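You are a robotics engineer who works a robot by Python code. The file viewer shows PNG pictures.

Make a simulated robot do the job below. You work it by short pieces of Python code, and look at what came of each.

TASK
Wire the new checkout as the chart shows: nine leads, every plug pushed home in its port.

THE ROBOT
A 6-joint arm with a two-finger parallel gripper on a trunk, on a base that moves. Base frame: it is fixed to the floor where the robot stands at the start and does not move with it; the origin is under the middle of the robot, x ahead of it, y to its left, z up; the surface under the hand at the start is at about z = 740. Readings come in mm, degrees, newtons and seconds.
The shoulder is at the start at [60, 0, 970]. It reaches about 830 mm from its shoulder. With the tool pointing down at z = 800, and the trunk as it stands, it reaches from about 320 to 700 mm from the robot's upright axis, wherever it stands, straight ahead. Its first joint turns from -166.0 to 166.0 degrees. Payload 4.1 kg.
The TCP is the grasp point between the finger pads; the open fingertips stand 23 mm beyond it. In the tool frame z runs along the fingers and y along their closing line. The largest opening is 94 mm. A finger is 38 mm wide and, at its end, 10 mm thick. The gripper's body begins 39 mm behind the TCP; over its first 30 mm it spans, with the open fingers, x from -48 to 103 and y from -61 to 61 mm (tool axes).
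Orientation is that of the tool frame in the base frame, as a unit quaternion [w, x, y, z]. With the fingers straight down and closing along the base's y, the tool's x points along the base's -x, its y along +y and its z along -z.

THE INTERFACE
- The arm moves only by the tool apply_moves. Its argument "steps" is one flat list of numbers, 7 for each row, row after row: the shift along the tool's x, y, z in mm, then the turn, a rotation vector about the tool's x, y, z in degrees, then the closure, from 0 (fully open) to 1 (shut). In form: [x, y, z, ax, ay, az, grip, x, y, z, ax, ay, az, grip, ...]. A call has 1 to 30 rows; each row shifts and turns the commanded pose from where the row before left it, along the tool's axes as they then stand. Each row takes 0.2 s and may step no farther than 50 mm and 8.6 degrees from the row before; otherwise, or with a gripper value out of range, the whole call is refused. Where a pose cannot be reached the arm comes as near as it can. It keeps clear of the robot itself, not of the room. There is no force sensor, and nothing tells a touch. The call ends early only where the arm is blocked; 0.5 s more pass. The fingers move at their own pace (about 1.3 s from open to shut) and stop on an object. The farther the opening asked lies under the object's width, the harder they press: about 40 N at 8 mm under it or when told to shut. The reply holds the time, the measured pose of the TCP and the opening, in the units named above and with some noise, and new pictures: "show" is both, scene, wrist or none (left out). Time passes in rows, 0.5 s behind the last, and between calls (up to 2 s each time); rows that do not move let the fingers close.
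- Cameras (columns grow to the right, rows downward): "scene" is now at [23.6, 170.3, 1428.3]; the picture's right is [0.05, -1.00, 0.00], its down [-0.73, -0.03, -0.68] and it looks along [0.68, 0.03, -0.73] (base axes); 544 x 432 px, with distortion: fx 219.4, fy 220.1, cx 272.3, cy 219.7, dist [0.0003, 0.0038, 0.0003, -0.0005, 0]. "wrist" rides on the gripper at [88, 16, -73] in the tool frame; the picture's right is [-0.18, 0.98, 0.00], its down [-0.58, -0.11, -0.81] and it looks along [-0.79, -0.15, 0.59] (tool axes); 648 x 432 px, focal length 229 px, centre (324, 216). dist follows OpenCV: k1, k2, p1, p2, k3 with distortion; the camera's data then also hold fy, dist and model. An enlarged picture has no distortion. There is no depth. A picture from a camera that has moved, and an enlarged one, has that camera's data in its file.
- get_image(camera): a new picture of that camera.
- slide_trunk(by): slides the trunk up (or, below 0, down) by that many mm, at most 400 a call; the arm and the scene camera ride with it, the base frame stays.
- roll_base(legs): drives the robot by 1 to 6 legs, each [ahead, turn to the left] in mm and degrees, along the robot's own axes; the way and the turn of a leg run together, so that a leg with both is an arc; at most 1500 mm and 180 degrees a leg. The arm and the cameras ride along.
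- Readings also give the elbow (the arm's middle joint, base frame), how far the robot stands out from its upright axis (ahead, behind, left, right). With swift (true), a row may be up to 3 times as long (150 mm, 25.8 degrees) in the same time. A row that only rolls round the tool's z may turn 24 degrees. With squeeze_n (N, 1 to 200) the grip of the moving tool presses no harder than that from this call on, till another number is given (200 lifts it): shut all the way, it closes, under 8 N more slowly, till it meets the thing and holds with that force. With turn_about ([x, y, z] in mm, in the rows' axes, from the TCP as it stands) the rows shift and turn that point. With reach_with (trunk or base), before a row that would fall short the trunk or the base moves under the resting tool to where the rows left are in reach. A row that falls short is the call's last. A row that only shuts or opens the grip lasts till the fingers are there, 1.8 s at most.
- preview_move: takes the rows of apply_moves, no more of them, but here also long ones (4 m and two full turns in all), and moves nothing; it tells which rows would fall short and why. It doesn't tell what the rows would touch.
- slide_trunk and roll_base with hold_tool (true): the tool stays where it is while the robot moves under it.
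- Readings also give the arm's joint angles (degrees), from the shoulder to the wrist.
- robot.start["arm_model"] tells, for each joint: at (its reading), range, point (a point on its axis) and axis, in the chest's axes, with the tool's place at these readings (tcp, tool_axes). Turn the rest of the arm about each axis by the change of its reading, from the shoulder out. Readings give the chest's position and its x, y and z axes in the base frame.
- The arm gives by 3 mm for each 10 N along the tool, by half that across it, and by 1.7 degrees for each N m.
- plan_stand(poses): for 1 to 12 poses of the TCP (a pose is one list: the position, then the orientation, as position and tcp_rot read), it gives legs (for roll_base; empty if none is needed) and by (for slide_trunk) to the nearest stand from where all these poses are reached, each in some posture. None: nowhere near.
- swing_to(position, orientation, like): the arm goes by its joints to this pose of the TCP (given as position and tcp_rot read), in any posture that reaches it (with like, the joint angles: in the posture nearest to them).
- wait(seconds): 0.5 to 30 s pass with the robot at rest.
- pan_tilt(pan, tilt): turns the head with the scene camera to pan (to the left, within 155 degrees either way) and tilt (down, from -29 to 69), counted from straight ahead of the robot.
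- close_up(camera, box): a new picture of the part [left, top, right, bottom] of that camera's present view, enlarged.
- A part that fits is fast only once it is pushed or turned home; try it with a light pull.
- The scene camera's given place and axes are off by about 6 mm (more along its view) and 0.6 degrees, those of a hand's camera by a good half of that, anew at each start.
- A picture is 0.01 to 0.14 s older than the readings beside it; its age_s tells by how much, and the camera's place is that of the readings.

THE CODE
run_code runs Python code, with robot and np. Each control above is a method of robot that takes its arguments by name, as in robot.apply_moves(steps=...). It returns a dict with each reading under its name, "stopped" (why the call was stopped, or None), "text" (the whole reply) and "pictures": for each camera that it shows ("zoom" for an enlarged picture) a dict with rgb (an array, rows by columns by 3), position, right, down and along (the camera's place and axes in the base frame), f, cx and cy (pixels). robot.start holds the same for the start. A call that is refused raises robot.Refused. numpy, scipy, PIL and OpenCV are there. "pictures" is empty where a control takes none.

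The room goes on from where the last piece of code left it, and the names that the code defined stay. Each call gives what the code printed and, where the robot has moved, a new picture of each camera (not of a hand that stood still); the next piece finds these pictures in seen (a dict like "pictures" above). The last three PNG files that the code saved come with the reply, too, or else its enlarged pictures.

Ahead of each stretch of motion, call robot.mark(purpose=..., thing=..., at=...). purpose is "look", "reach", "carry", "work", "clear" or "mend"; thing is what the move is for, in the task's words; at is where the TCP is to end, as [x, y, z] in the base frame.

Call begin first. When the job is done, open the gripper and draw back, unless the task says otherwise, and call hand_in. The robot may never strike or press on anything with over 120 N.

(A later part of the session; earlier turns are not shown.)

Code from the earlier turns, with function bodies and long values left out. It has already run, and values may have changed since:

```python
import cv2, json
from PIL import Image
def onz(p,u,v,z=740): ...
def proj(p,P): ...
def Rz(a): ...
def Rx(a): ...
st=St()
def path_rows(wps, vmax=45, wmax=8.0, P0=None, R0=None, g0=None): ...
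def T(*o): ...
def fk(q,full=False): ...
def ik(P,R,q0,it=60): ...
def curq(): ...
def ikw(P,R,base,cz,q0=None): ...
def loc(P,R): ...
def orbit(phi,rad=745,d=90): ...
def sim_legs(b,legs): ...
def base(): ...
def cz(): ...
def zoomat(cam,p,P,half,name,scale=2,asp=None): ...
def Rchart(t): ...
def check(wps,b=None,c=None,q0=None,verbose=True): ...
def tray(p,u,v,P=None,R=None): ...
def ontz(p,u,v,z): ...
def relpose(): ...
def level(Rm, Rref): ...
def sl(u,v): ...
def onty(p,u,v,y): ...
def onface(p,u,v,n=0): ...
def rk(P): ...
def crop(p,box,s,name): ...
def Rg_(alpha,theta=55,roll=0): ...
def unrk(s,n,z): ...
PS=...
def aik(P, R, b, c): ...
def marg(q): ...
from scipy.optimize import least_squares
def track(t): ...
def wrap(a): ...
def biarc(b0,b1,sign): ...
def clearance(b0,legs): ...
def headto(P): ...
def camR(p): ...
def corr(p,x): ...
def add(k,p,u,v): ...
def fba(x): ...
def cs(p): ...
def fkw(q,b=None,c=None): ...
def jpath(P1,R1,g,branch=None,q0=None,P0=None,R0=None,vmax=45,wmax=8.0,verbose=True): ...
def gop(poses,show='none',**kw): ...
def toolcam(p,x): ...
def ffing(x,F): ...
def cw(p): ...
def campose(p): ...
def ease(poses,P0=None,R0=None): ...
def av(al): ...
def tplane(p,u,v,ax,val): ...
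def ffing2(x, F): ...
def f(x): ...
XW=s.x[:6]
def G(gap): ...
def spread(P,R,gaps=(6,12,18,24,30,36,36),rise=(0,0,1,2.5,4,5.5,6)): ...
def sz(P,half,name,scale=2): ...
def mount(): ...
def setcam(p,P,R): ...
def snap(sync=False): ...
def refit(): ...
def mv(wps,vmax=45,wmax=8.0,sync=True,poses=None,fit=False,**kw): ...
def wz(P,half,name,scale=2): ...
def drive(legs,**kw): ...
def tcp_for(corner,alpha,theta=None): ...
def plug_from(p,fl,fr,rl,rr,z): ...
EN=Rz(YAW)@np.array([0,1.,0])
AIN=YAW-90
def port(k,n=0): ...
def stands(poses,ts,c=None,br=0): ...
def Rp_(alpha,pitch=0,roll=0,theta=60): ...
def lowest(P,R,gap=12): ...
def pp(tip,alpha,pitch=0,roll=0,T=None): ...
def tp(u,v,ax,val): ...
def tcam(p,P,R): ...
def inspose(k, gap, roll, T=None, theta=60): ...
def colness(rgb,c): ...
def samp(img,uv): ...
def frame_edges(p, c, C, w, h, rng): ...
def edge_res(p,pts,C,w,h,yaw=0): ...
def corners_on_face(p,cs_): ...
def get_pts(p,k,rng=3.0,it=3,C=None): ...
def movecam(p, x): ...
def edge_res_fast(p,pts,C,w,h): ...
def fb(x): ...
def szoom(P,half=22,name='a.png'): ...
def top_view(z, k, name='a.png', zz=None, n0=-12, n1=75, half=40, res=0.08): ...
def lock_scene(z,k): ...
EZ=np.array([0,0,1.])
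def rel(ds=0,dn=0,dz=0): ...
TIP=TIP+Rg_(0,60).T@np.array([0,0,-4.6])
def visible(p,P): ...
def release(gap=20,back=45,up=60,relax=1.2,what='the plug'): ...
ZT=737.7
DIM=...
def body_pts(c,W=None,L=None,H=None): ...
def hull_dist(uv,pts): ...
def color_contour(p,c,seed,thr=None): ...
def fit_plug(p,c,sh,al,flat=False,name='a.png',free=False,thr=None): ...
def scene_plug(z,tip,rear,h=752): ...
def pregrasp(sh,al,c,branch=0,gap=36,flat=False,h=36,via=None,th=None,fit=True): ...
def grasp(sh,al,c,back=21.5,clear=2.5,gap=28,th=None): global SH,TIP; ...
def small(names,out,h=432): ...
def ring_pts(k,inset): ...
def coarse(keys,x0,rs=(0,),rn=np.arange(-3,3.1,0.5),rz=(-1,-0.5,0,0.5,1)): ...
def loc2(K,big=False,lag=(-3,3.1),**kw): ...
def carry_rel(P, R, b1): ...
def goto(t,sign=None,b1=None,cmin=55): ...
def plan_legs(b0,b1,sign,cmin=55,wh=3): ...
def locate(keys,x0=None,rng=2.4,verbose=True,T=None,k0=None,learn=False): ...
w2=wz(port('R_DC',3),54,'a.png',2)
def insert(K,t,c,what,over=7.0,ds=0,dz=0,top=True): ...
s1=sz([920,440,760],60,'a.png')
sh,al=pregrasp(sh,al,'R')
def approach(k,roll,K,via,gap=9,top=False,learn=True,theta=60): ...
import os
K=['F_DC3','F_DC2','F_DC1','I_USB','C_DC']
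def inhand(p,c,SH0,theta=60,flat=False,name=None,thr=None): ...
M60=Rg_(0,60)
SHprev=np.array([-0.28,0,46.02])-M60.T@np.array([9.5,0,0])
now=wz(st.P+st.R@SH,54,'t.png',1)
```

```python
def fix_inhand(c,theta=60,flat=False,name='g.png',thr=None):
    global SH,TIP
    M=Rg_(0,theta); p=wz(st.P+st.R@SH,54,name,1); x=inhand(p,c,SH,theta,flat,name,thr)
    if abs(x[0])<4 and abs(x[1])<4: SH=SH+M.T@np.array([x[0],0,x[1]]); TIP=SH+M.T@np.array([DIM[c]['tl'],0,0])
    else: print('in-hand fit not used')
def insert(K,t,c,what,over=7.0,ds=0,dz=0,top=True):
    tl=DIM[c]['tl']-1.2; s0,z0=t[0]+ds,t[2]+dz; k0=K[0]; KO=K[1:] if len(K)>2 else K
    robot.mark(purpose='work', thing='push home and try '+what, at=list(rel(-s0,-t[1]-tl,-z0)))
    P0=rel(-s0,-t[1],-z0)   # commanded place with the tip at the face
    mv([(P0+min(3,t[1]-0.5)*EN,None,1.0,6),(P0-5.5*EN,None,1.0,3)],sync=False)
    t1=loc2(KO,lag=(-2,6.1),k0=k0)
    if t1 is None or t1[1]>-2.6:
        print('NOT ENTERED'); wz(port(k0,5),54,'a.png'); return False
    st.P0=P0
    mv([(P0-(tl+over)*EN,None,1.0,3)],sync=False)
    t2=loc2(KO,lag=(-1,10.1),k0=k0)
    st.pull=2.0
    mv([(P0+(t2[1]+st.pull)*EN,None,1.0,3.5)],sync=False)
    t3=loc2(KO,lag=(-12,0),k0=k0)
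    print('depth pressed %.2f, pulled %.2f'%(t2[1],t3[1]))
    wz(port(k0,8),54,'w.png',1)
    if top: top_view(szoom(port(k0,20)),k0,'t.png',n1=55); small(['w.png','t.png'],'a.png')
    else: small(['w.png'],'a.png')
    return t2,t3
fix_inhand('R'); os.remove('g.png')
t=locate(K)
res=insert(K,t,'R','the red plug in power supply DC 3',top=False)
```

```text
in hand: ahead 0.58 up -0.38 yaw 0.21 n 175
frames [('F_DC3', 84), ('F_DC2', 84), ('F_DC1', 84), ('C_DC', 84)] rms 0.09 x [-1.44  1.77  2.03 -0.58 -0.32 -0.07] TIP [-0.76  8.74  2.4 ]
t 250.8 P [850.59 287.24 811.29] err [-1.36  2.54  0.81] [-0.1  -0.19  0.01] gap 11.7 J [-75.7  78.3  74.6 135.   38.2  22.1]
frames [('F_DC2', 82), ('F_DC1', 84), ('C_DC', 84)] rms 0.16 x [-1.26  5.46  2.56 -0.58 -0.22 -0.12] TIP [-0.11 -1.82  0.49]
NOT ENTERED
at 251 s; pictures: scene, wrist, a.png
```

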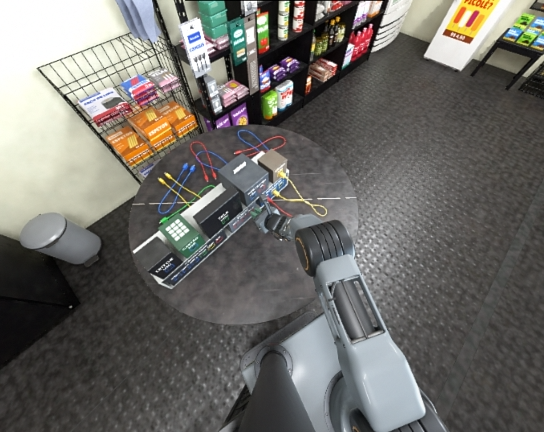

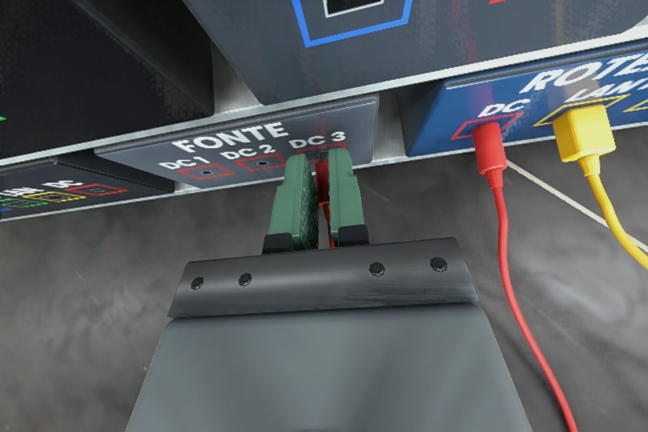

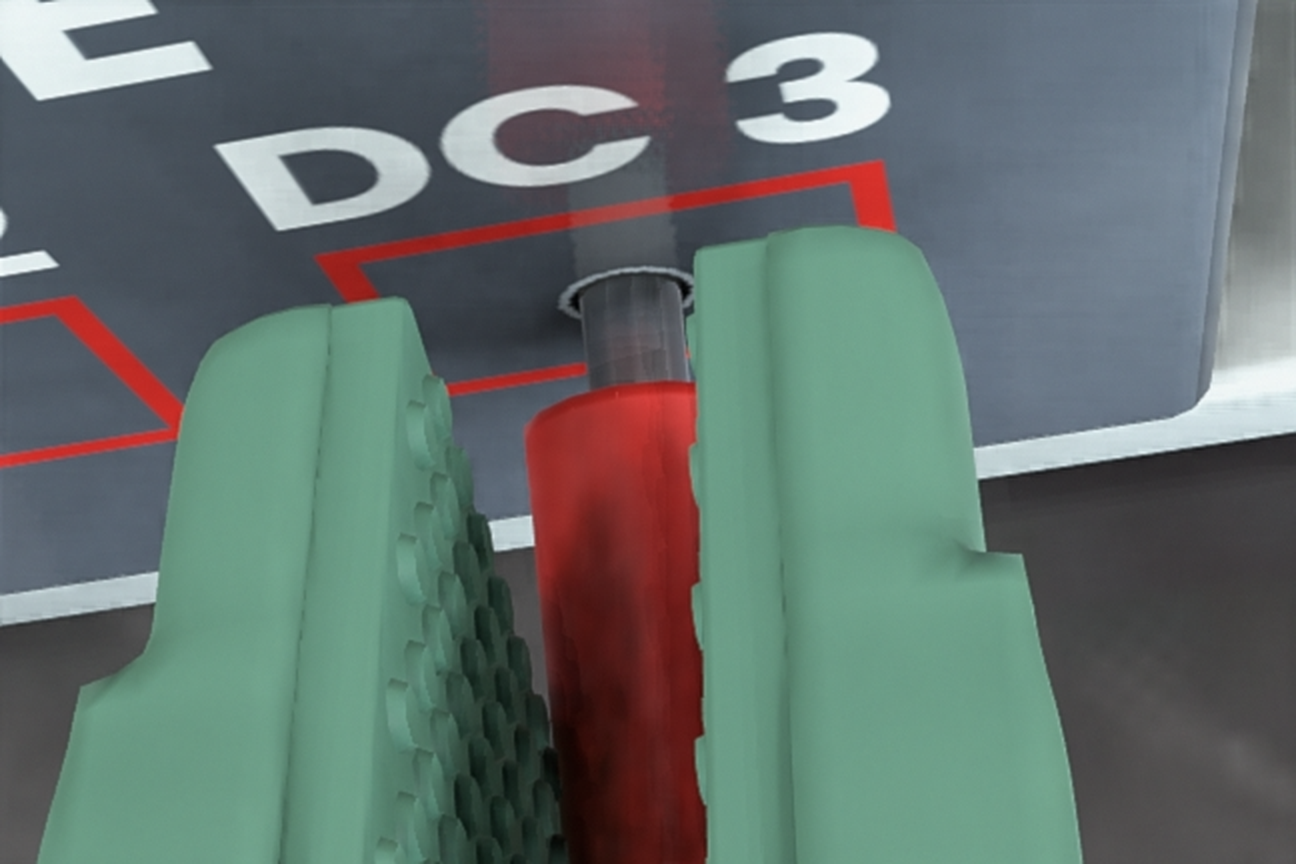

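```python
def finish(K,P0,c,over=7.0,top=False):
    tl=DIM[c]['tl']-1.2; k0=K[0]; KO=K[1:] if len(K)>2 else K
    mv([(P0-(tl+over)*EN,None,1.0,3)],sync=False)
    t2=loc2(KO,lag=(-3,10.1),k0=k0)
    if t2 is None or t2[1]>-(tl-1.0):
        print('NOT HOME'); wz(port(k0,5),54,'a.png'); st.P0=P0; return False
    st.pull=2.0
    mv([(P0+(t2[1]+st.pull)*EN,None,1.0,3.5)],sync=False)
    t3=loc2(KO,lag=(-12,0),k0=k0)
    print('depth pressed %.2f, pulled %.2f'%(t2[1],t3[1]))
    wz(port(k0,8),54,'w.png',1)
    if top: top_view(szoom(port(k0,20)),k0,'t.png',n1=55); small(['w.png','t.png'],'a.png')
    else: small(['w.png'],'a.png')
    return abs(t2[1]-t3[1])<0.4
def insert(K,t,c,what,over=7.0,ds=0,dz=0,top=False):
    tl=DIM[c]['tl']-1.2; s0,z0=t[0]+ds,t[2]+dz; k0=K[0]; KO=K[1:] if len(K)>2 else K
    robot.mark(purpose='work', thing='push home and try '+what, at=list(rel(-s0,-t[1]-tl,-z0)))
    P0=rel(-s0,-t[1],-z0); st.P0=P0   # commanded place with the tip at the face
    mv([(P0+min(3,t[1]-0.5)*EN,None,1.0,6),(P0-5.5*EN,None,1.0,3)],sync=False)
    t1=loc2(KO,lag=(-2,7.1),k0=k0)
    if t1 is None or t1[1]>-1.5:
        print('NOT ENTERED'); wz(port(k0,5),54,'a.png'); return False
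    return finish(K,P0,c,over,top)
ok=finish(K,rel(0,5.5,-0.6),'R'); print(ok)
```

```text
t 251.7 P [850.   277.46 810.69] err [-0.47  5.27  0.67] [ 0.15  0.15 -0.08] gap 11.7 J [-76.2  79.1  72.5 134.9  36.9  22.7]
frames [('F_DC2', 77), ('F_DC1', 84), ('I_USB', 48), ('C_DC', 84)] rms 0.19 x [-0.92  7.95  1.55 -0.26 -0.22 -0.1 ] TIP [ 0.26 -8.35 -1.45]
t 252.6 P [850.54 286.4  810.69] err [-1.05 -3.54 -0.22] [-0.34  0.32 -0.24] gap 11.7 J [-76.1  78.9  73.3 136.   37.7  21.6]
frames [('F_DC2', 77), ('F_DC1', 84), ('I_USB', 49), ('C_DC', 84)] rms 0.22 x [-0.25 -1.25  1.24 -0.67  0.04 -0.14] TIP [ 0.26 -9.6  -1.41]
depth pressed -8.35, pulled -9.60
False
at 253 s; pictures: scene, wrist, a.png
```

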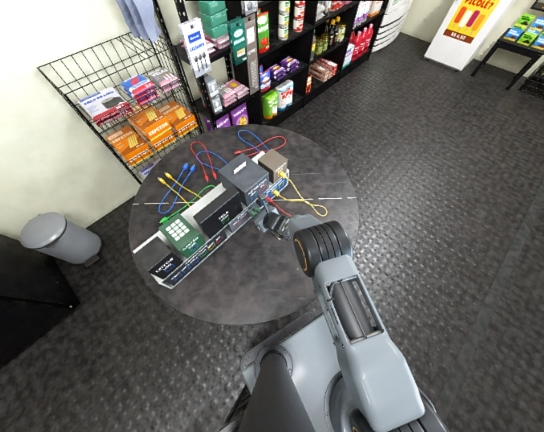

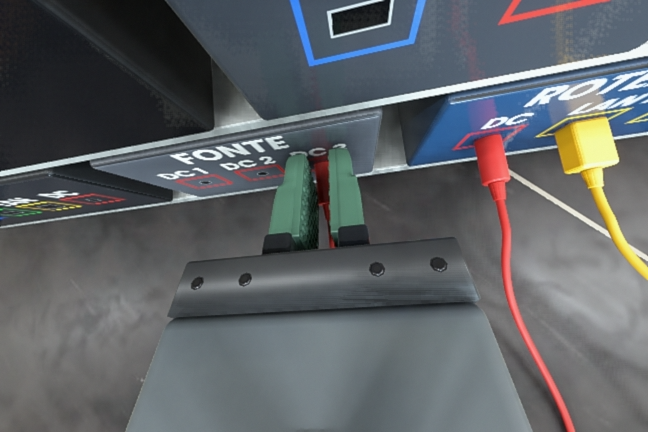

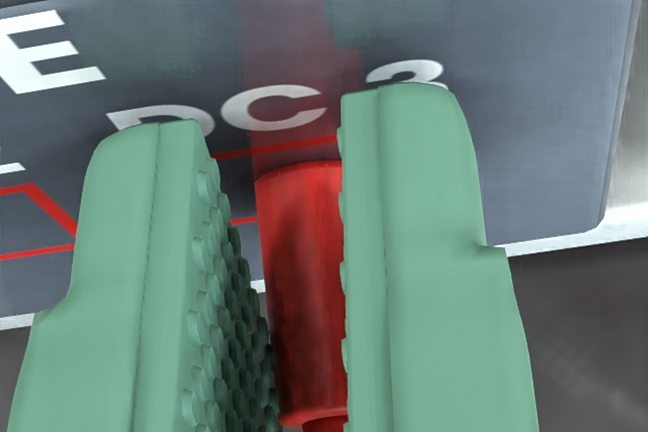

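```python
wz(port('R_DC',12),54,'w.png',1)
release(gap=20,relax=3.0,back=35,up=130,what='the red plug in power supply DC 3')
sz(unrk(170,20,790),46,'t.png',1)
small(['w.png','t.png'],'a.png')
```

```text
t 255.6 P [853.23 330.95 968.19] err [0.63 0.88 0.63] [-0.29  0.24 -0.29] gap 20.2 J [-73.3  49.5 100.6 130.2  37.2  25.7]
at 256 s; pictures: scene, wrist, a.png
```

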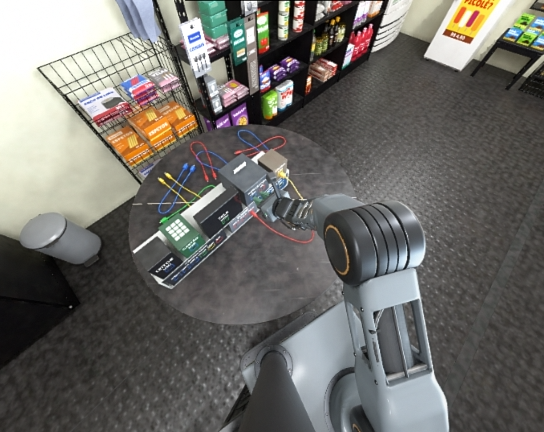

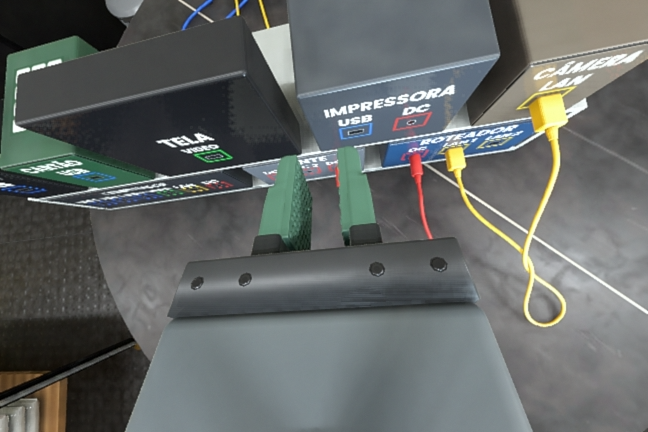

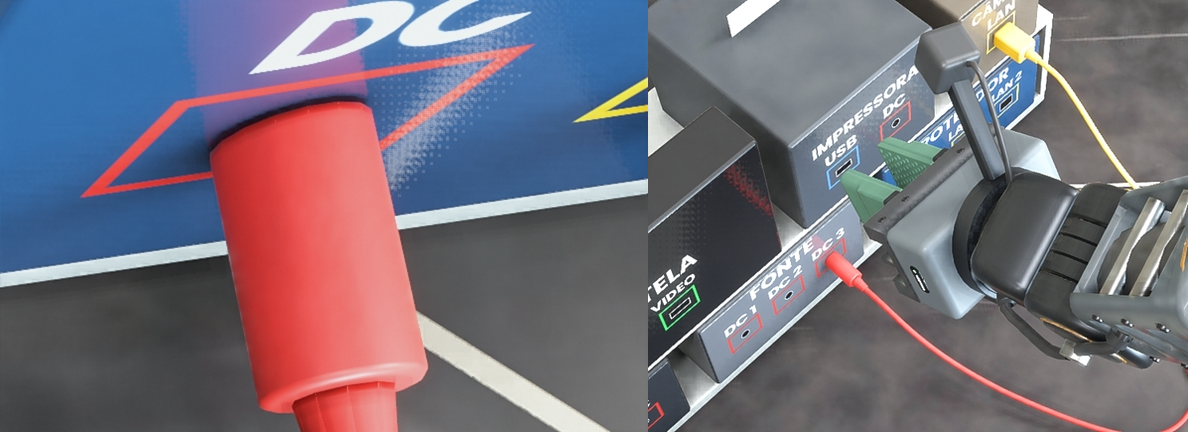

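```python
def stands2(poses,bs,cs_=(1156,),br=0):
    for c in cs_:
      for b in bs:
        S=[aik(P,R,b,c) for P,R in poses]
        print(c,np.round(b),[('%d'%marg(s[br]) if s else 'x') for s in S], S[0][br].round() if S[0] else '')
sh=np.array([628,-75,744.]); al=-27
stands2([tcp_for(np.r_[sh[:2],740]-20*av(al),al),pp([560,-20,1000],-20),pp([560,-20,1300],-10)],[orbit(t,750) for t in (150,155,160,165)],(1000,1080,1156))
stands([inspose('F_DC2',-12,0),inspose('F_DC2',60,0),inspose('C_DC',-12,0),inspose('C_DC',60,0),tcp_for(unrk(450,150,740),-60),pp(unrk(450,60,1250),-80),pp(unrk(420,220,1100),-80)],range(35,60,5))
```

```text
1000 [147. 540. 240.] ['19', '29', 'x'] [-66.  75.  55. 106.  24.  58.]
1000 [117. 482. 245.] ['18', '23', '11'] [-67.  69.  68. 128.  24.  38.]
1000 [ 92. 422. 250.] ['16', '17', '32'] [-68.  64.  78. 148.  25.  22.]
1000 [ 73. 359. 255.] ['0', '12', '32'] [-69.  61.  87. 164.  28.  10.]
1080 [147. 540. 240.] ['19', '28', '24'] [-66.  89.  41. 107.  24.  57.]
1080 [117. 482. 245.] ['20', '24', '41'] [-67.  82.  58. 132.  25.  34.]
1080 [ 92. 422. 250.] ['12', '21', '42'] [-68.  77.  69. 151.  28.  18.]
1080 [ 73. 359. 255.] ['-1', '19', '37'] [-69.  73.  78. 166.  32.   8.]
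1156 [147. 540. 240.] ['x', '29', '43'] 
1156 [117. 482. 245.] ['18', '27', '43'] [-67.  98.  39. 128.  24.  38.]
1156 [ 92. 422. 250.] ['13', '27', '36'] [-68.  91.  55. 151.  28.  18.]
1156 [ 73. 359. 255.] ['-2', '14', '29'] [-69.  87.  66. 166.  33.   7.]
35 [1508.  744.  162.] ['x', 'x', '35', '41', '29', '52', '43'] 
40 [1444.  764.  162.] ['3', '31', '36', '41', '34', '45', '30'] [-54. 102.  22.  80.  43.  72.]
45 [1380.  785.  162.] ['30', '38', '30', '29', '37', '38', '19'] [-59.  88.  51. 102.  39.  48.]
50 [1316.  806.  162.] ['32', '40', '18', '17', '38', '29', '10'] [-66.  82.  64. 117.  38.  35.]
55 [1252.  827.  162.] ['30', '30', '6', '6', '28', '20', '3'] [-73.  79.  72. 131.  38.  25.]
at 256 s; pictures: none, as the robot has not moved
```

```python
p=robot.get_image(camera='scene')['pictures']['scene']
z=robot.close_up(camera='scene',box=[130,90,430,330])['pictures']['zoom']
Image.fromarray(z['rgb']).save('a.png'); print(z['rgb'].shape, base(), st.P, curq())
```

```text
(435, 544, 3) [1189.   838.8  160.8] [853.23 330.95 968.19] [-73.3  49.5 100.6 130.2  37.2  25.7]
at 256 s; pictures: a.png
```

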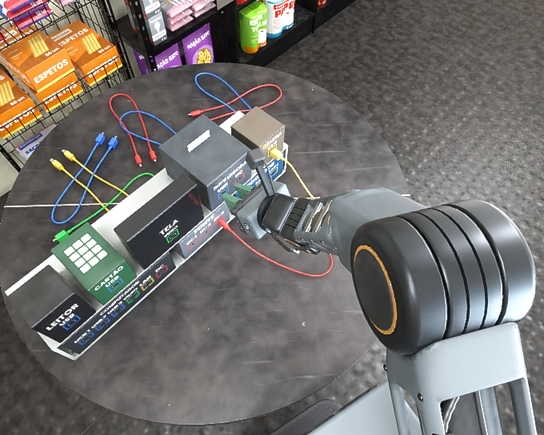

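```python
b1=np.array(orbit(157,750)); 
sh0=np.array([628,-75,746.]); al0=-27
Pg,Rg=tcp_for(np.r_[sh0[:2],ZT+36]-22*av(al0),al0)
print(Pg,[ (q.round(),marg(q)) for q in aik(Pg,Rg,b1,cz())])
Pc,Rc=carry_rel(np.r_[Pg[:2]-90*av(al0)[:2],1060],Rg,b1)
print(Pc, lowest(Pc,Rc))
wps=[(rel(0,-10,70),None,G(36)),(Pc,Rc,G(36))]
print(check(wps))
legs=plan_legs(base(),b1,1)
```

```text
[599.11 -60.28 801.65] [(array([-67.,  87.,  56., 141.,  27.,  26.]), np.float64(21.644951804208024)), (array([ -67.,   87.,   56.,  -39.,  -27., -154.]), np.float64(18.169339864026284))]
[ 739.9   395.76 1060.  ] (np.float64(1037.930780618347), np.float64(1032.9115427318802), np.float64(1178.2006165897972))
margin 33 err 0.0 maxjump 7 minJ5 26 [-63.31  37.09 102.64 130.61  26.1   34.51]
(np.float64(33.39215387367784), np.float64(0.014200968209537009), np.float64(6.589507331842206))
legs [[602, 27.7], [690, 64.8]] end [101.26 466.31 253.3 ] target [106.62 458.05 247.  ] clear (54, 67)
at 256 s; pictures: none, as the robot has not moved
```

```python
b2=sim_legs(base(),legs)
print([ (q.round(),marg(q)) for q in aik(*tcp_for(np.r_[sh0[:2],ZT+2]-20*av(al0),al0),b2,cz())])
robot.mark(purpose='reach', thing='red lead for FONTE DC2 to COMPUTADOR DC', at=list(Pg))
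mv([(Pc,Rc,G(36))])
r=drive(legs)
p=headto([640,-40,745])
z1=sz([632,-58,746],40,'a.png')
```

```text
[(array([-60.,  95.,  45., 136.,  25.,  31.]), np.float64(19.713938312861824)), (array([ -60.,   95.,   45.,  -44.,  -25., -149.]), np.float64(19.713938312861824))]
t 257.3 P [ 739.9   395.76 1060.  ] err [-0.41  2.33  0.97] [-0.16  0.12 -0.18] gap 36.6 J [-63.   37.1 102.7 130.4  26.4  34.5]
t 264.1 base [112.7, 461.4, -106.0] pos [577.5, 37.6, 1060.1] None ['cut short: leg 2']
refit n=1 [ 0.88  0.11 -0.1  -0.09 -0.07  0.01]
at 265 s; pictures: scene, wrist, a.png
```

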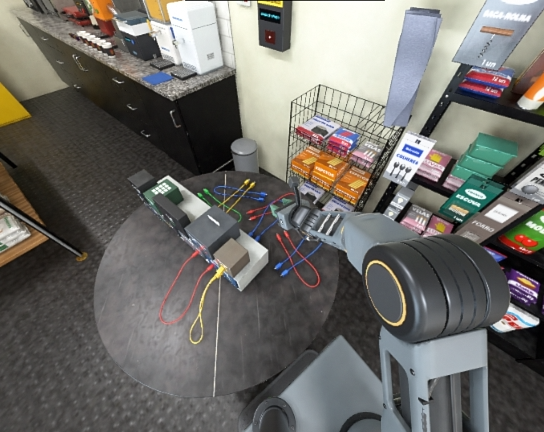

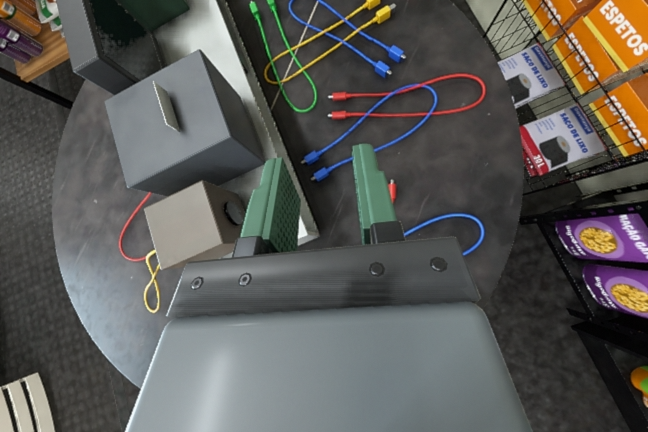

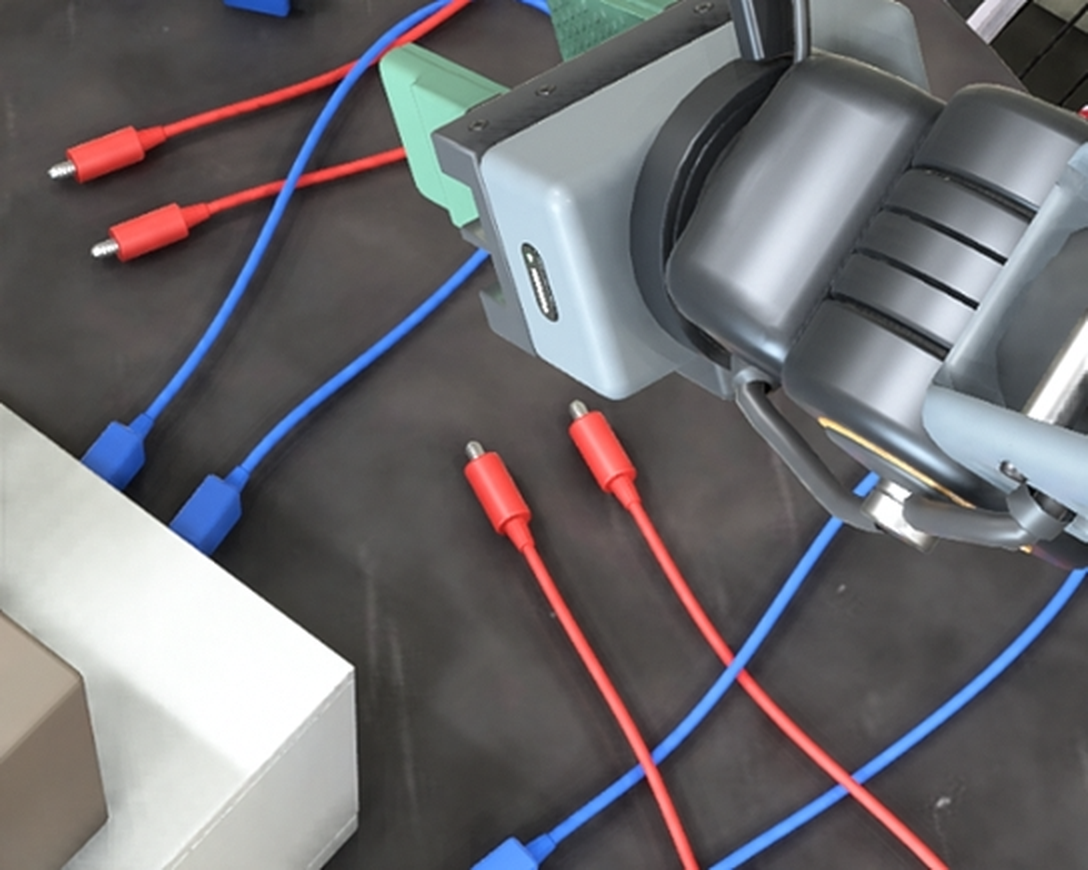

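```python
print(r['text'])
z2=sz([530,-50,746],45,'b.png')
for nm,(a,b) in {'L':((474,443),(513,521)),'R':((576,403),(620,480))}.items(): print(nm); scene_plug(z1,a,b,746)
```

```text
time: 264.1
position: [577.5, 37.6, 1060.1]
tcp_rot: [0.087, 0.852, -0.15, 0.494]
finger_gap: 36.6
joint angles: [-63.0, 37.1, 0.0, 102.8, 130.7, 26.5, 34.2]
elbow: [254.5, 255.0, 1382.6]
trunk travel left (down, up): [-586.0, 4.0]
robot x, y, heading: [112.7, 461.4, -106.0]
stands out: [326.0, 263.0, 596.0, 268.0]
chest position: [111.8, 464.4, 1154.4]
chest axes: [[-0.2756, -0.9613, 0.0002], [0.9613, -0.2756, -0.0002], [0.0002, 0.0001, 1.0]]
head pan, tilt: [59.0, 62.3]
cut short: leg 2
L
scene plug [642.06 -36.29 746.  ] -31.2 len 33.7
R
scene plug [622.84 -70.79 746.  ] -29.5 len 34.4
at 265 s; pictures: b.png
```

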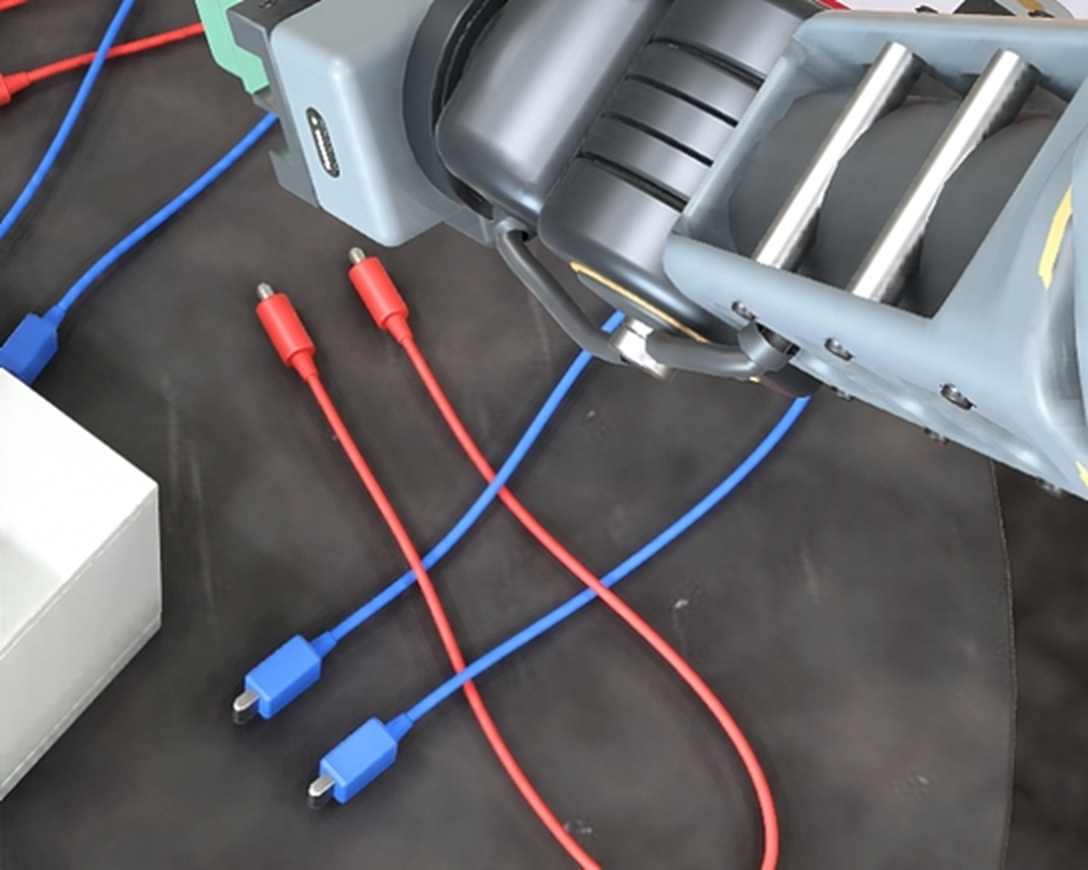

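```python
print('rack corner',onz(z2,160/2,622/2,ZT))
sh,al=np.array([642.06,-36.29,746.]),-31.2
robot.mark(purpose='reach', thing='plug of the red lead for COMPUTADOR DC', at=list(tcp_for(np.r_[sh[:2],ZT+2]-20*av(al),al)[0]))
sh,al=pregrasp(sh,al,'R',gap=34)
```

```text
rack corner [599.89  92.38 737.7 ]
q [-63.1  37.1 102.8 130.7  26.5  34.2] -> [-64.38  76.12  72.55 161.48  29.55  11.  ] rows 7 marg 3 minz 837
lowest on the way 810
t 267.9 P [614.33 -19.5  801.65] err [-0.37  0.96  0.96] [-0.06  0.18  0.05] gap 34.3 J [-64.3  82.1  67.  161.5  29.7  10.8]
refit n=2 [-0.36  0.48  0.45 -0.    0.09  0.03]
plug shoulder [642.19 -34.48] alpha -29.3 dW 0.12 dL 0.17 inliers 456
at 268 s; pictures: scene, wrist, a.png
```

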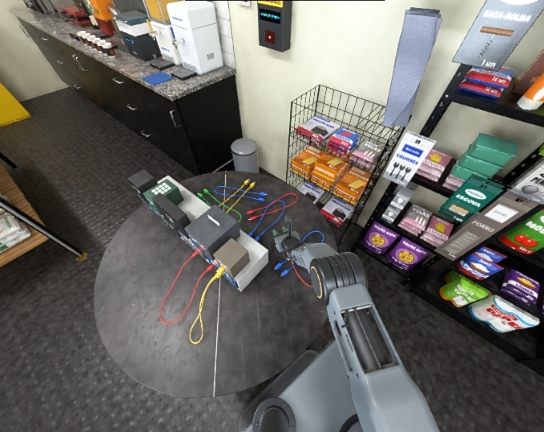

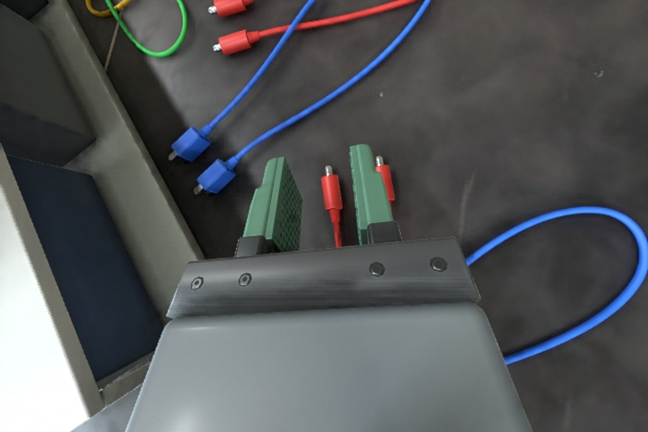

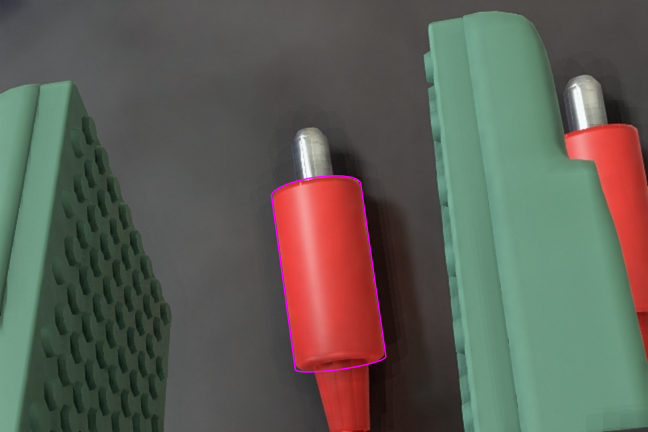

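```python
P,R=tcp_for(np.r_[sh[:2],ZT+1.8]-20.3*av(al),al)
print(check([(P,R,1.0)]))
w,e,j=check([(P,R,1.0)])
if w>0.5:
    grasp(sh,al,'R',back=20.3,clear=1.8)
    fix_inhand('R')
```

```text
margin 7 err 0.0 maxjump 7 minJ5 30 [-63.91  88.89  59.63 157.33  29.83  13.43]
(np.float64(6.673051609246983), np.float64(0.02321195307092815), np.float64(7.370770845621173))
margin 7 err 0.0 maxjump 7 minJ5 30 [-63.91  88.89  59.63 157.33  29.83  13.43]
t 269.2 P [615.4  -19.45 767.45] err [ 0.66 -0.34  0.84] [-0.03  0.28 -0.  ] gap 28.0 J [-63.9  89.2  58.7 156.8  29.   13.9]
t 270.9 P [615.4  -19.45 767.45] err [ 0.78 -0.2   1.01] [-0.08  0.2   0.08] gap 11.5 J [-63.8  89.3  58.6 156.7  29.1  14. ]
TIP [ 0.01 -0.   46.43]
in hand: ahead -2.07 up 2.49 yaw 0.45 n 220
at 271 s; pictures: scene, wrist, g.png
```

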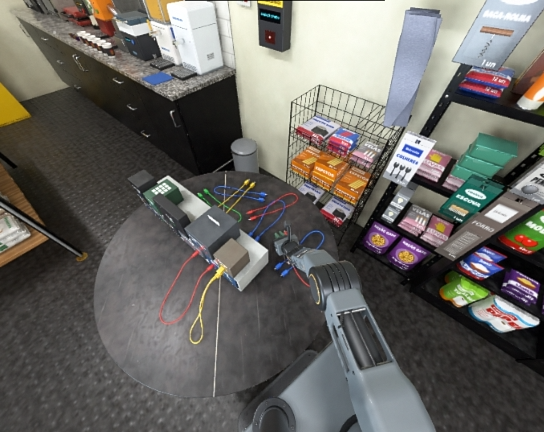

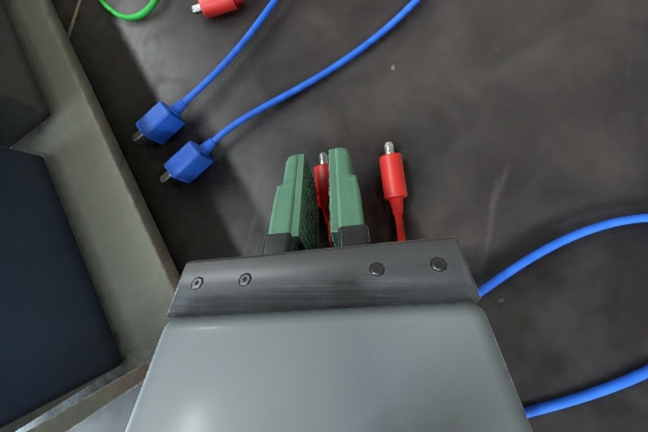

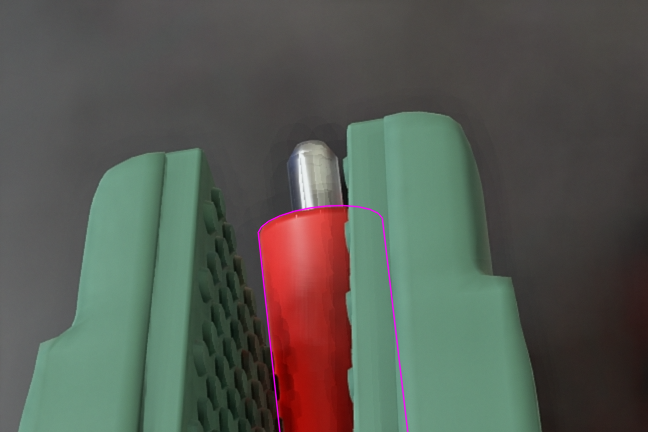

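```python
TIPA=TIP.copy(); SHA=SH.copy(); print(TIP,SH)
P0=st.P.copy(); R0=st.R.copy()
wl=[(P0+[0,0,60],R0,1.0,25),(np.r_[P0[:2]+[-50,10],1100],R0,1.0,40),(np.r_[P0[:2]+[-75,15],1430],R0,1.0,30)]
print(check(wl))
q=curq()
for P,R,g in path_rows(wl)[::2]:
    q,e,m=ikw(P,R,base(),cz(),q); print(P.round(),q.round())
pl=[inspose('C_DC',0,0),inspose('F_DC2',0,0)]+[tcp_for(unrk(340,150,ZT+2),a) for a in (AIN-40,AIN,AIN+40)]+[pp(unrk(340,110,1255),AIN),pp(unrk(360,300,1000),AIN)]
stands(pl,[40,43,46,49,52,55,58])
```

```text
[ 1.13 -0.   43.4 ] [-3.62 -0.   35.17]
margin 6 err 0.1 maxjump 16 minJ5 14 [-58.98  16.89  66.32  23.93  40.54 152.28]
(np.float64(6.492396581514129), np.float64(0.06146841001259385), np.float64(15.637381295073965))
[615. -19. 787.] [-64.  85.  64. 158.  30.  13.]
[615. -19. 827.] [-64.  78.  71. 157.  30.  13.]
[601. -17. 905.] [-63.  64.  84. 155.  29.  15.]
[587. -14. 983.] [-62.  51.  92. 150.  26.  20.]
[ 573.  -11. 1061.] [-61.  40.  98. 140.  21.  31.]
[ 563.   -9. 1128.] [-61.  31.  99. 121.  16.  49.]
[ 559.   -8. 1182.] [-60.  26.  97.  95.  14.  76.]
[ 555.   -7. 1238.] [-60.  21.  93.  66.  16. 106.]
[ 551.   -7. 1292.] [-60.  18.  88.  45.  21. 128.]
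[ 547.   -6. 1348.] [-59.  16.  81.  34.  28. 141.]
[ 542.   -5. 1402.] [-59.  16.  72.  26.  36. 149.]
40 [1444.  764.  162.] ['37', '10', '-8', '34', 'x', '48', '28'] [-63.  78.  75. 121.  42.  26.]
43 [1406.  777.  162.] ['34', '28', '-14', '36', '21', '44', '20'] [-67.  76.  80. 129.  43.  21.]
46 [1367.  789.  162.] ['27', '32', '-11', '38', '27', '40', '13'] [-72.  75.  84. 137.  43.  17.]
49 [1329.  802.  162.] ['20', '33', '-5', '34', '31', '35', '6'] [-76.  74.  87. 144.  44.  13.]
52 [1291.  814.  162.] ['13', '33', '0', '27', '33', '31', '0'] [-82.  73.  89. 151.  44.  10.]
55 [1252.  827.  162.] ['6', '31', '6', '20', '35', '26', '-4'] [-87.  73.  90. 157.  44.   7.]
58 [1214.  839.  162.] ['0', '24', '9', '13', '36', '20', '-9'] [-92.  73.  90. 164.  44.   5.]
at 271 s; pictures: none, as the robot has not moved
```

```python
robot.mark(purpose='carry', thing='red lead to COMPUTADOR DC', at=list(inspose('C_DC',9,0)[0]))
mv([(P0+[0,0,60],R0,1.0,25),(np.r_[P0[:2]+[-55,12],1130],R0,1.0,36)])
z=sz([540,0,850],75,'a.png')
```

```text
t 274.2 P [ 560.4    -7.45 1130.  ] err [-0.54 -0.26 -1.89] [-0.04  0.25 -0.02] gap 11.5 J [-60.3  30.8  98.9 120.2  16.3  50.2]
at 274 s; pictures: scene, wrist, a.png
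```

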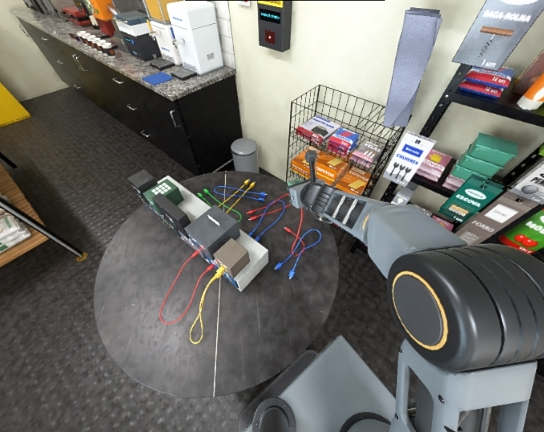

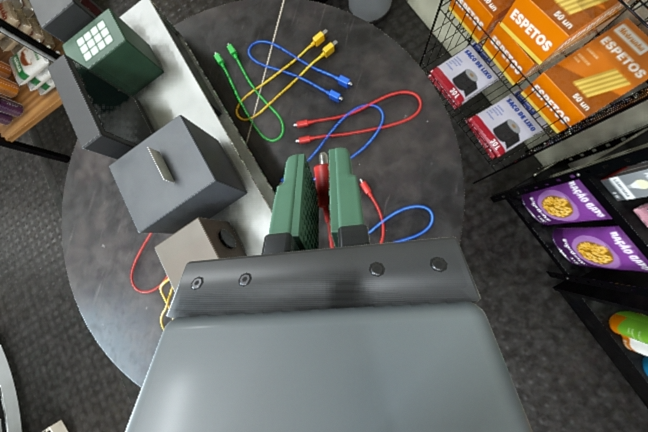

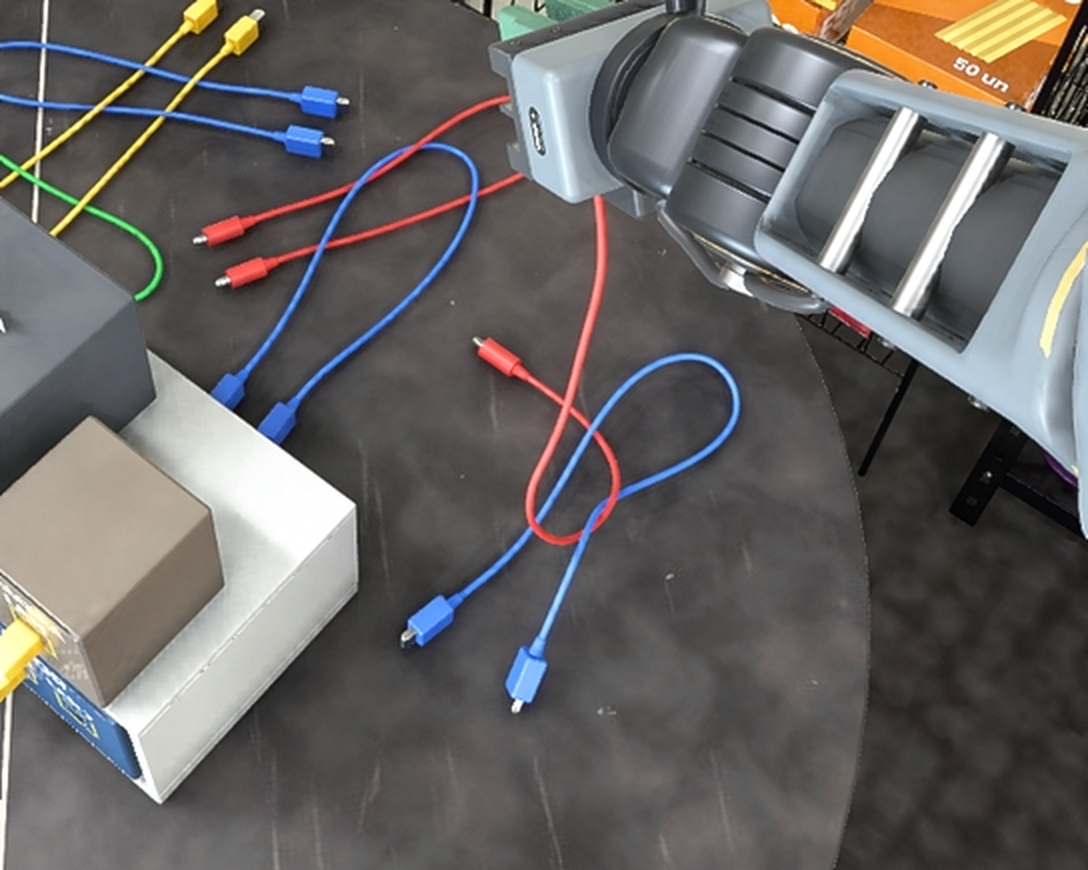

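```python
mv([(np.r_[P0[:2]+[-75,15],1430],R0,1.0,28)])
z=sz([530,0,900],75,'a.png')
```

```text
t 277.2 P [ 540.4    -4.45 1430.  ] err [-0.7  -1.51 -2.04] [ 0.01  0.25 -0.02] gap 11.5 J [-58.7  17.3  66.   24.1  40.7 151.9]
at 277 s; pictures: scene, wrist, a.png
```

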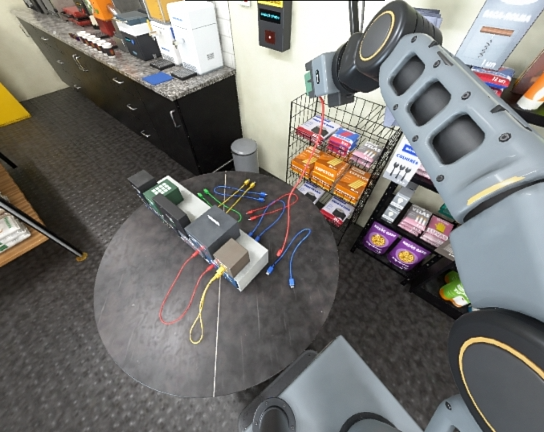

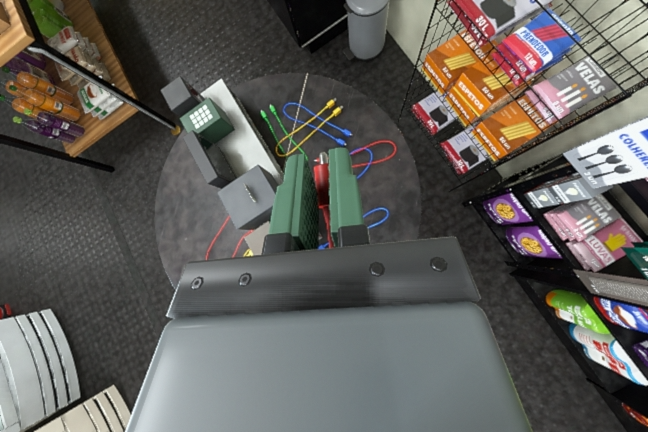

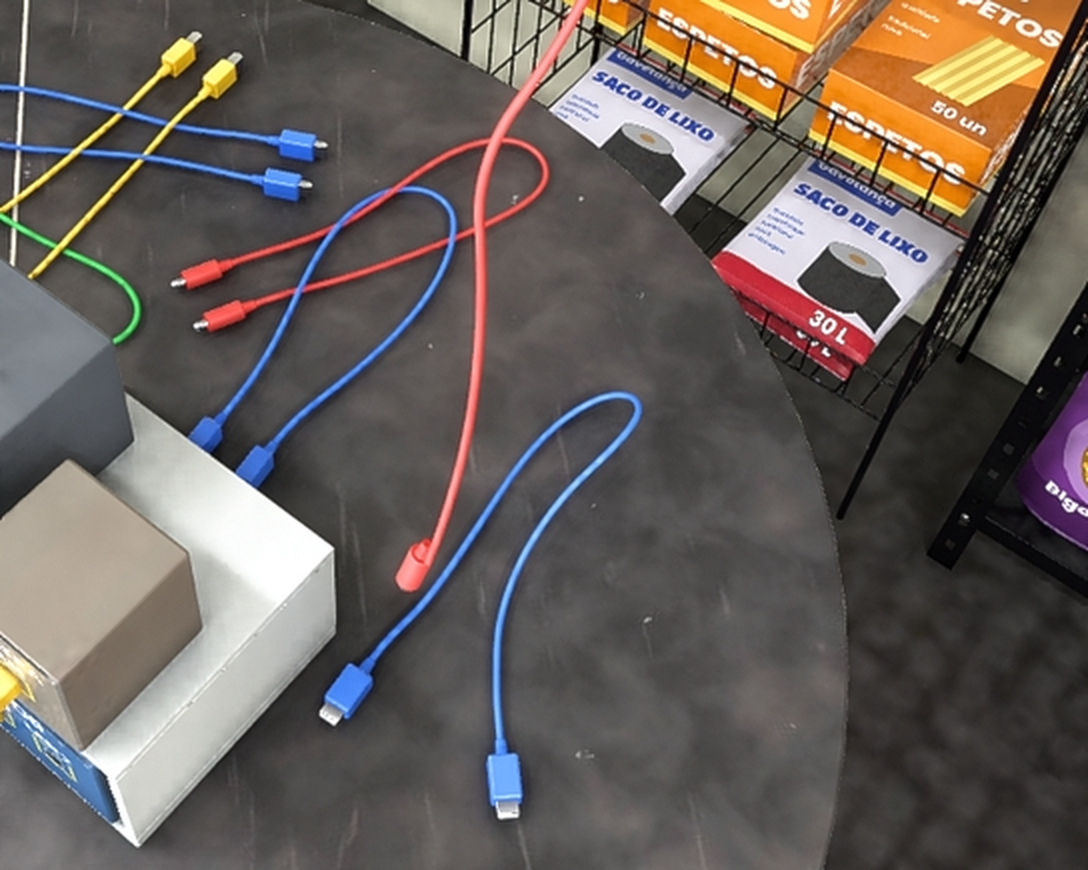

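```python
r=goto(46)
print(r['text'])
p=headto(unrk(330,120,850))
z=sz(unrk(330,150,900),80,'a.png')
print(rk(st.P),curq())
```

```text
legs [[-743, -69.4], [-730, -26.5]] end [1368.44  795.04 -201.9 ] target [1367.26  789.34  162.  ] clear (54, 63)
t 287.0 base [1364.8, 865.6, 161.7] pos [878.8, 456.7, 1429.6] None ['cut short: leg 1']
refit n=1 [ 0.81 -0.49 -0.54 -0.08  0.06 -0.03]
time: 287.0
position: [878.8, 456.7, 1429.6]
tcp_rot: [-0.434, -0.425, 0.756, -0.243]
finger_gap: 11.5
joint angles: [-58.6, 17.3, 0.0, 66.1, 24.2, 40.7, 151.8]
elbow: [1212.8, 803.3, 1445.1]
trunk travel left (down, up): [-586.0, 4.0]
robot x, y, heading: [1364.8, 865.6, 161.7]
stands out: [376.0, 264.0, 572.0, 268.0]
chest position: [1364.9, 864.6, 1155.6]
chest axes: [[-0.95, 0.3124, -0.0001], [-0.3124, -0.95, -0.0002], [-0.0002, -0.0001, 1.0]]
head pan, tilt: [52.4, 53.7]
cut short: leg 1
[ 259.06  205.39 1429.06] [-58.6  17.3  66.1  24.1  40.7 151.8]
at 288 s; pictures: scene, wrist, a.png
```

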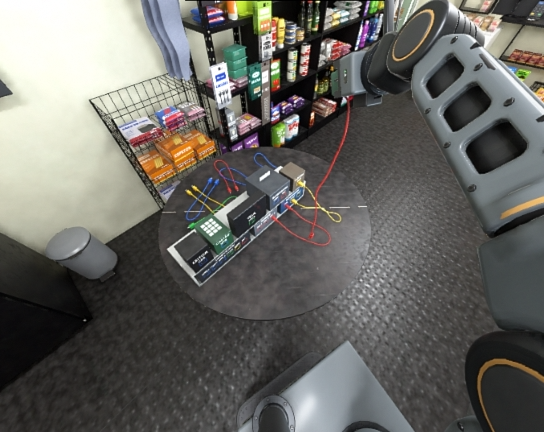

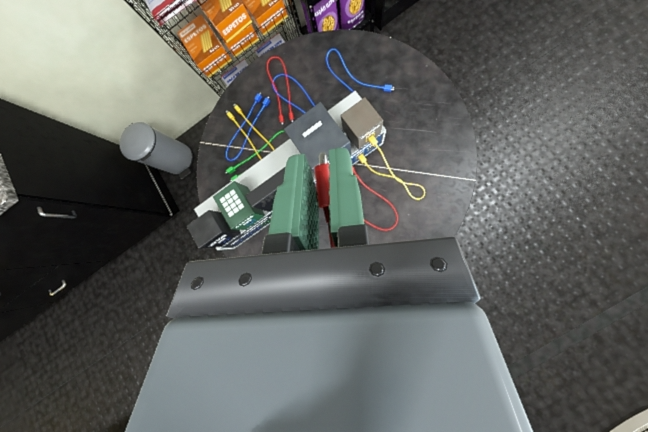

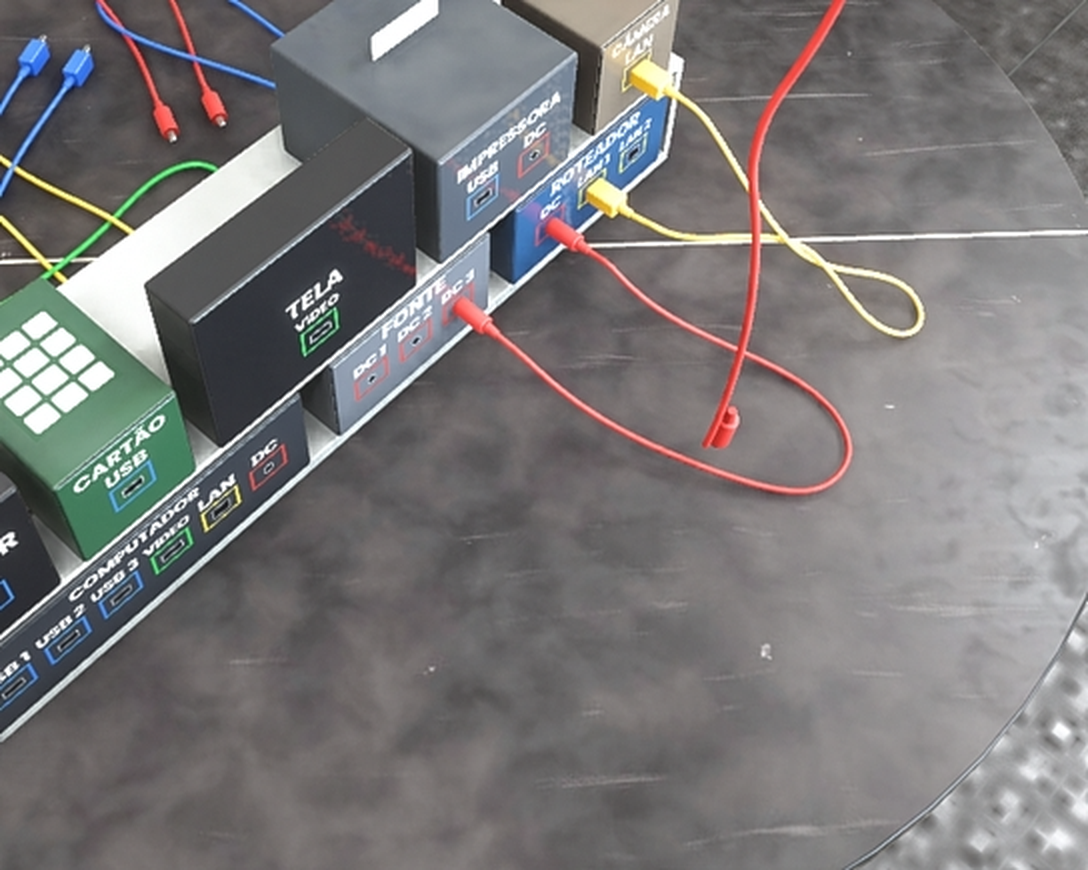

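```python
pl=[inspose('C_DC',-15,0),inspose('F_DC2',-15,0)]+[tcp_for(unrk(350,150,ZT+2),a) for a in (AIN-40,AIN,AIN+40)]+[pp(unrk(350,40,1255),AIN),pp(unrk(380,280,1000),AIN)]
stands2(pl,[base()])
for P,R in pl: print([q.round() for q in aik(P,R,base(),cz())][:1])
im=z['rgb'].copy()
for k in PS:
    u,v=proj(z,port(k))*2; cv2.circle(im if im.shape[1]>600 else im,(int(u/ (1 if im.shape[1]>600 else 2)),int(v/(1 if im.shape[1]>600 else 2))),2,(255,255,0),-1)
Image.fromarray(im).resize((1088,870)).save('a.png')
```

```text
1156 [1365.  866.  162.] ['25', 'x', '-1', '35', '17', '32', '16'] [-78.  84.  60. 130.  31.  31.]
[array([-78.,  84.,  60., 130.,  31.,  31.])]
[]
[array([ -77.,   80.,   85., -166.,   46.,   -4.])]
[array([-63.,  83.,  77., 127.,  46.,  19.])]
[array([-58.,  99.,  36.,  69.,  67.,  50.])]
[array([-69.,  31.,  72.,  57.,  37., 109.])]
[array([-49.,  29., 130., 111.,  50.,  23.])]
at 288 s; pictures: a.png
```

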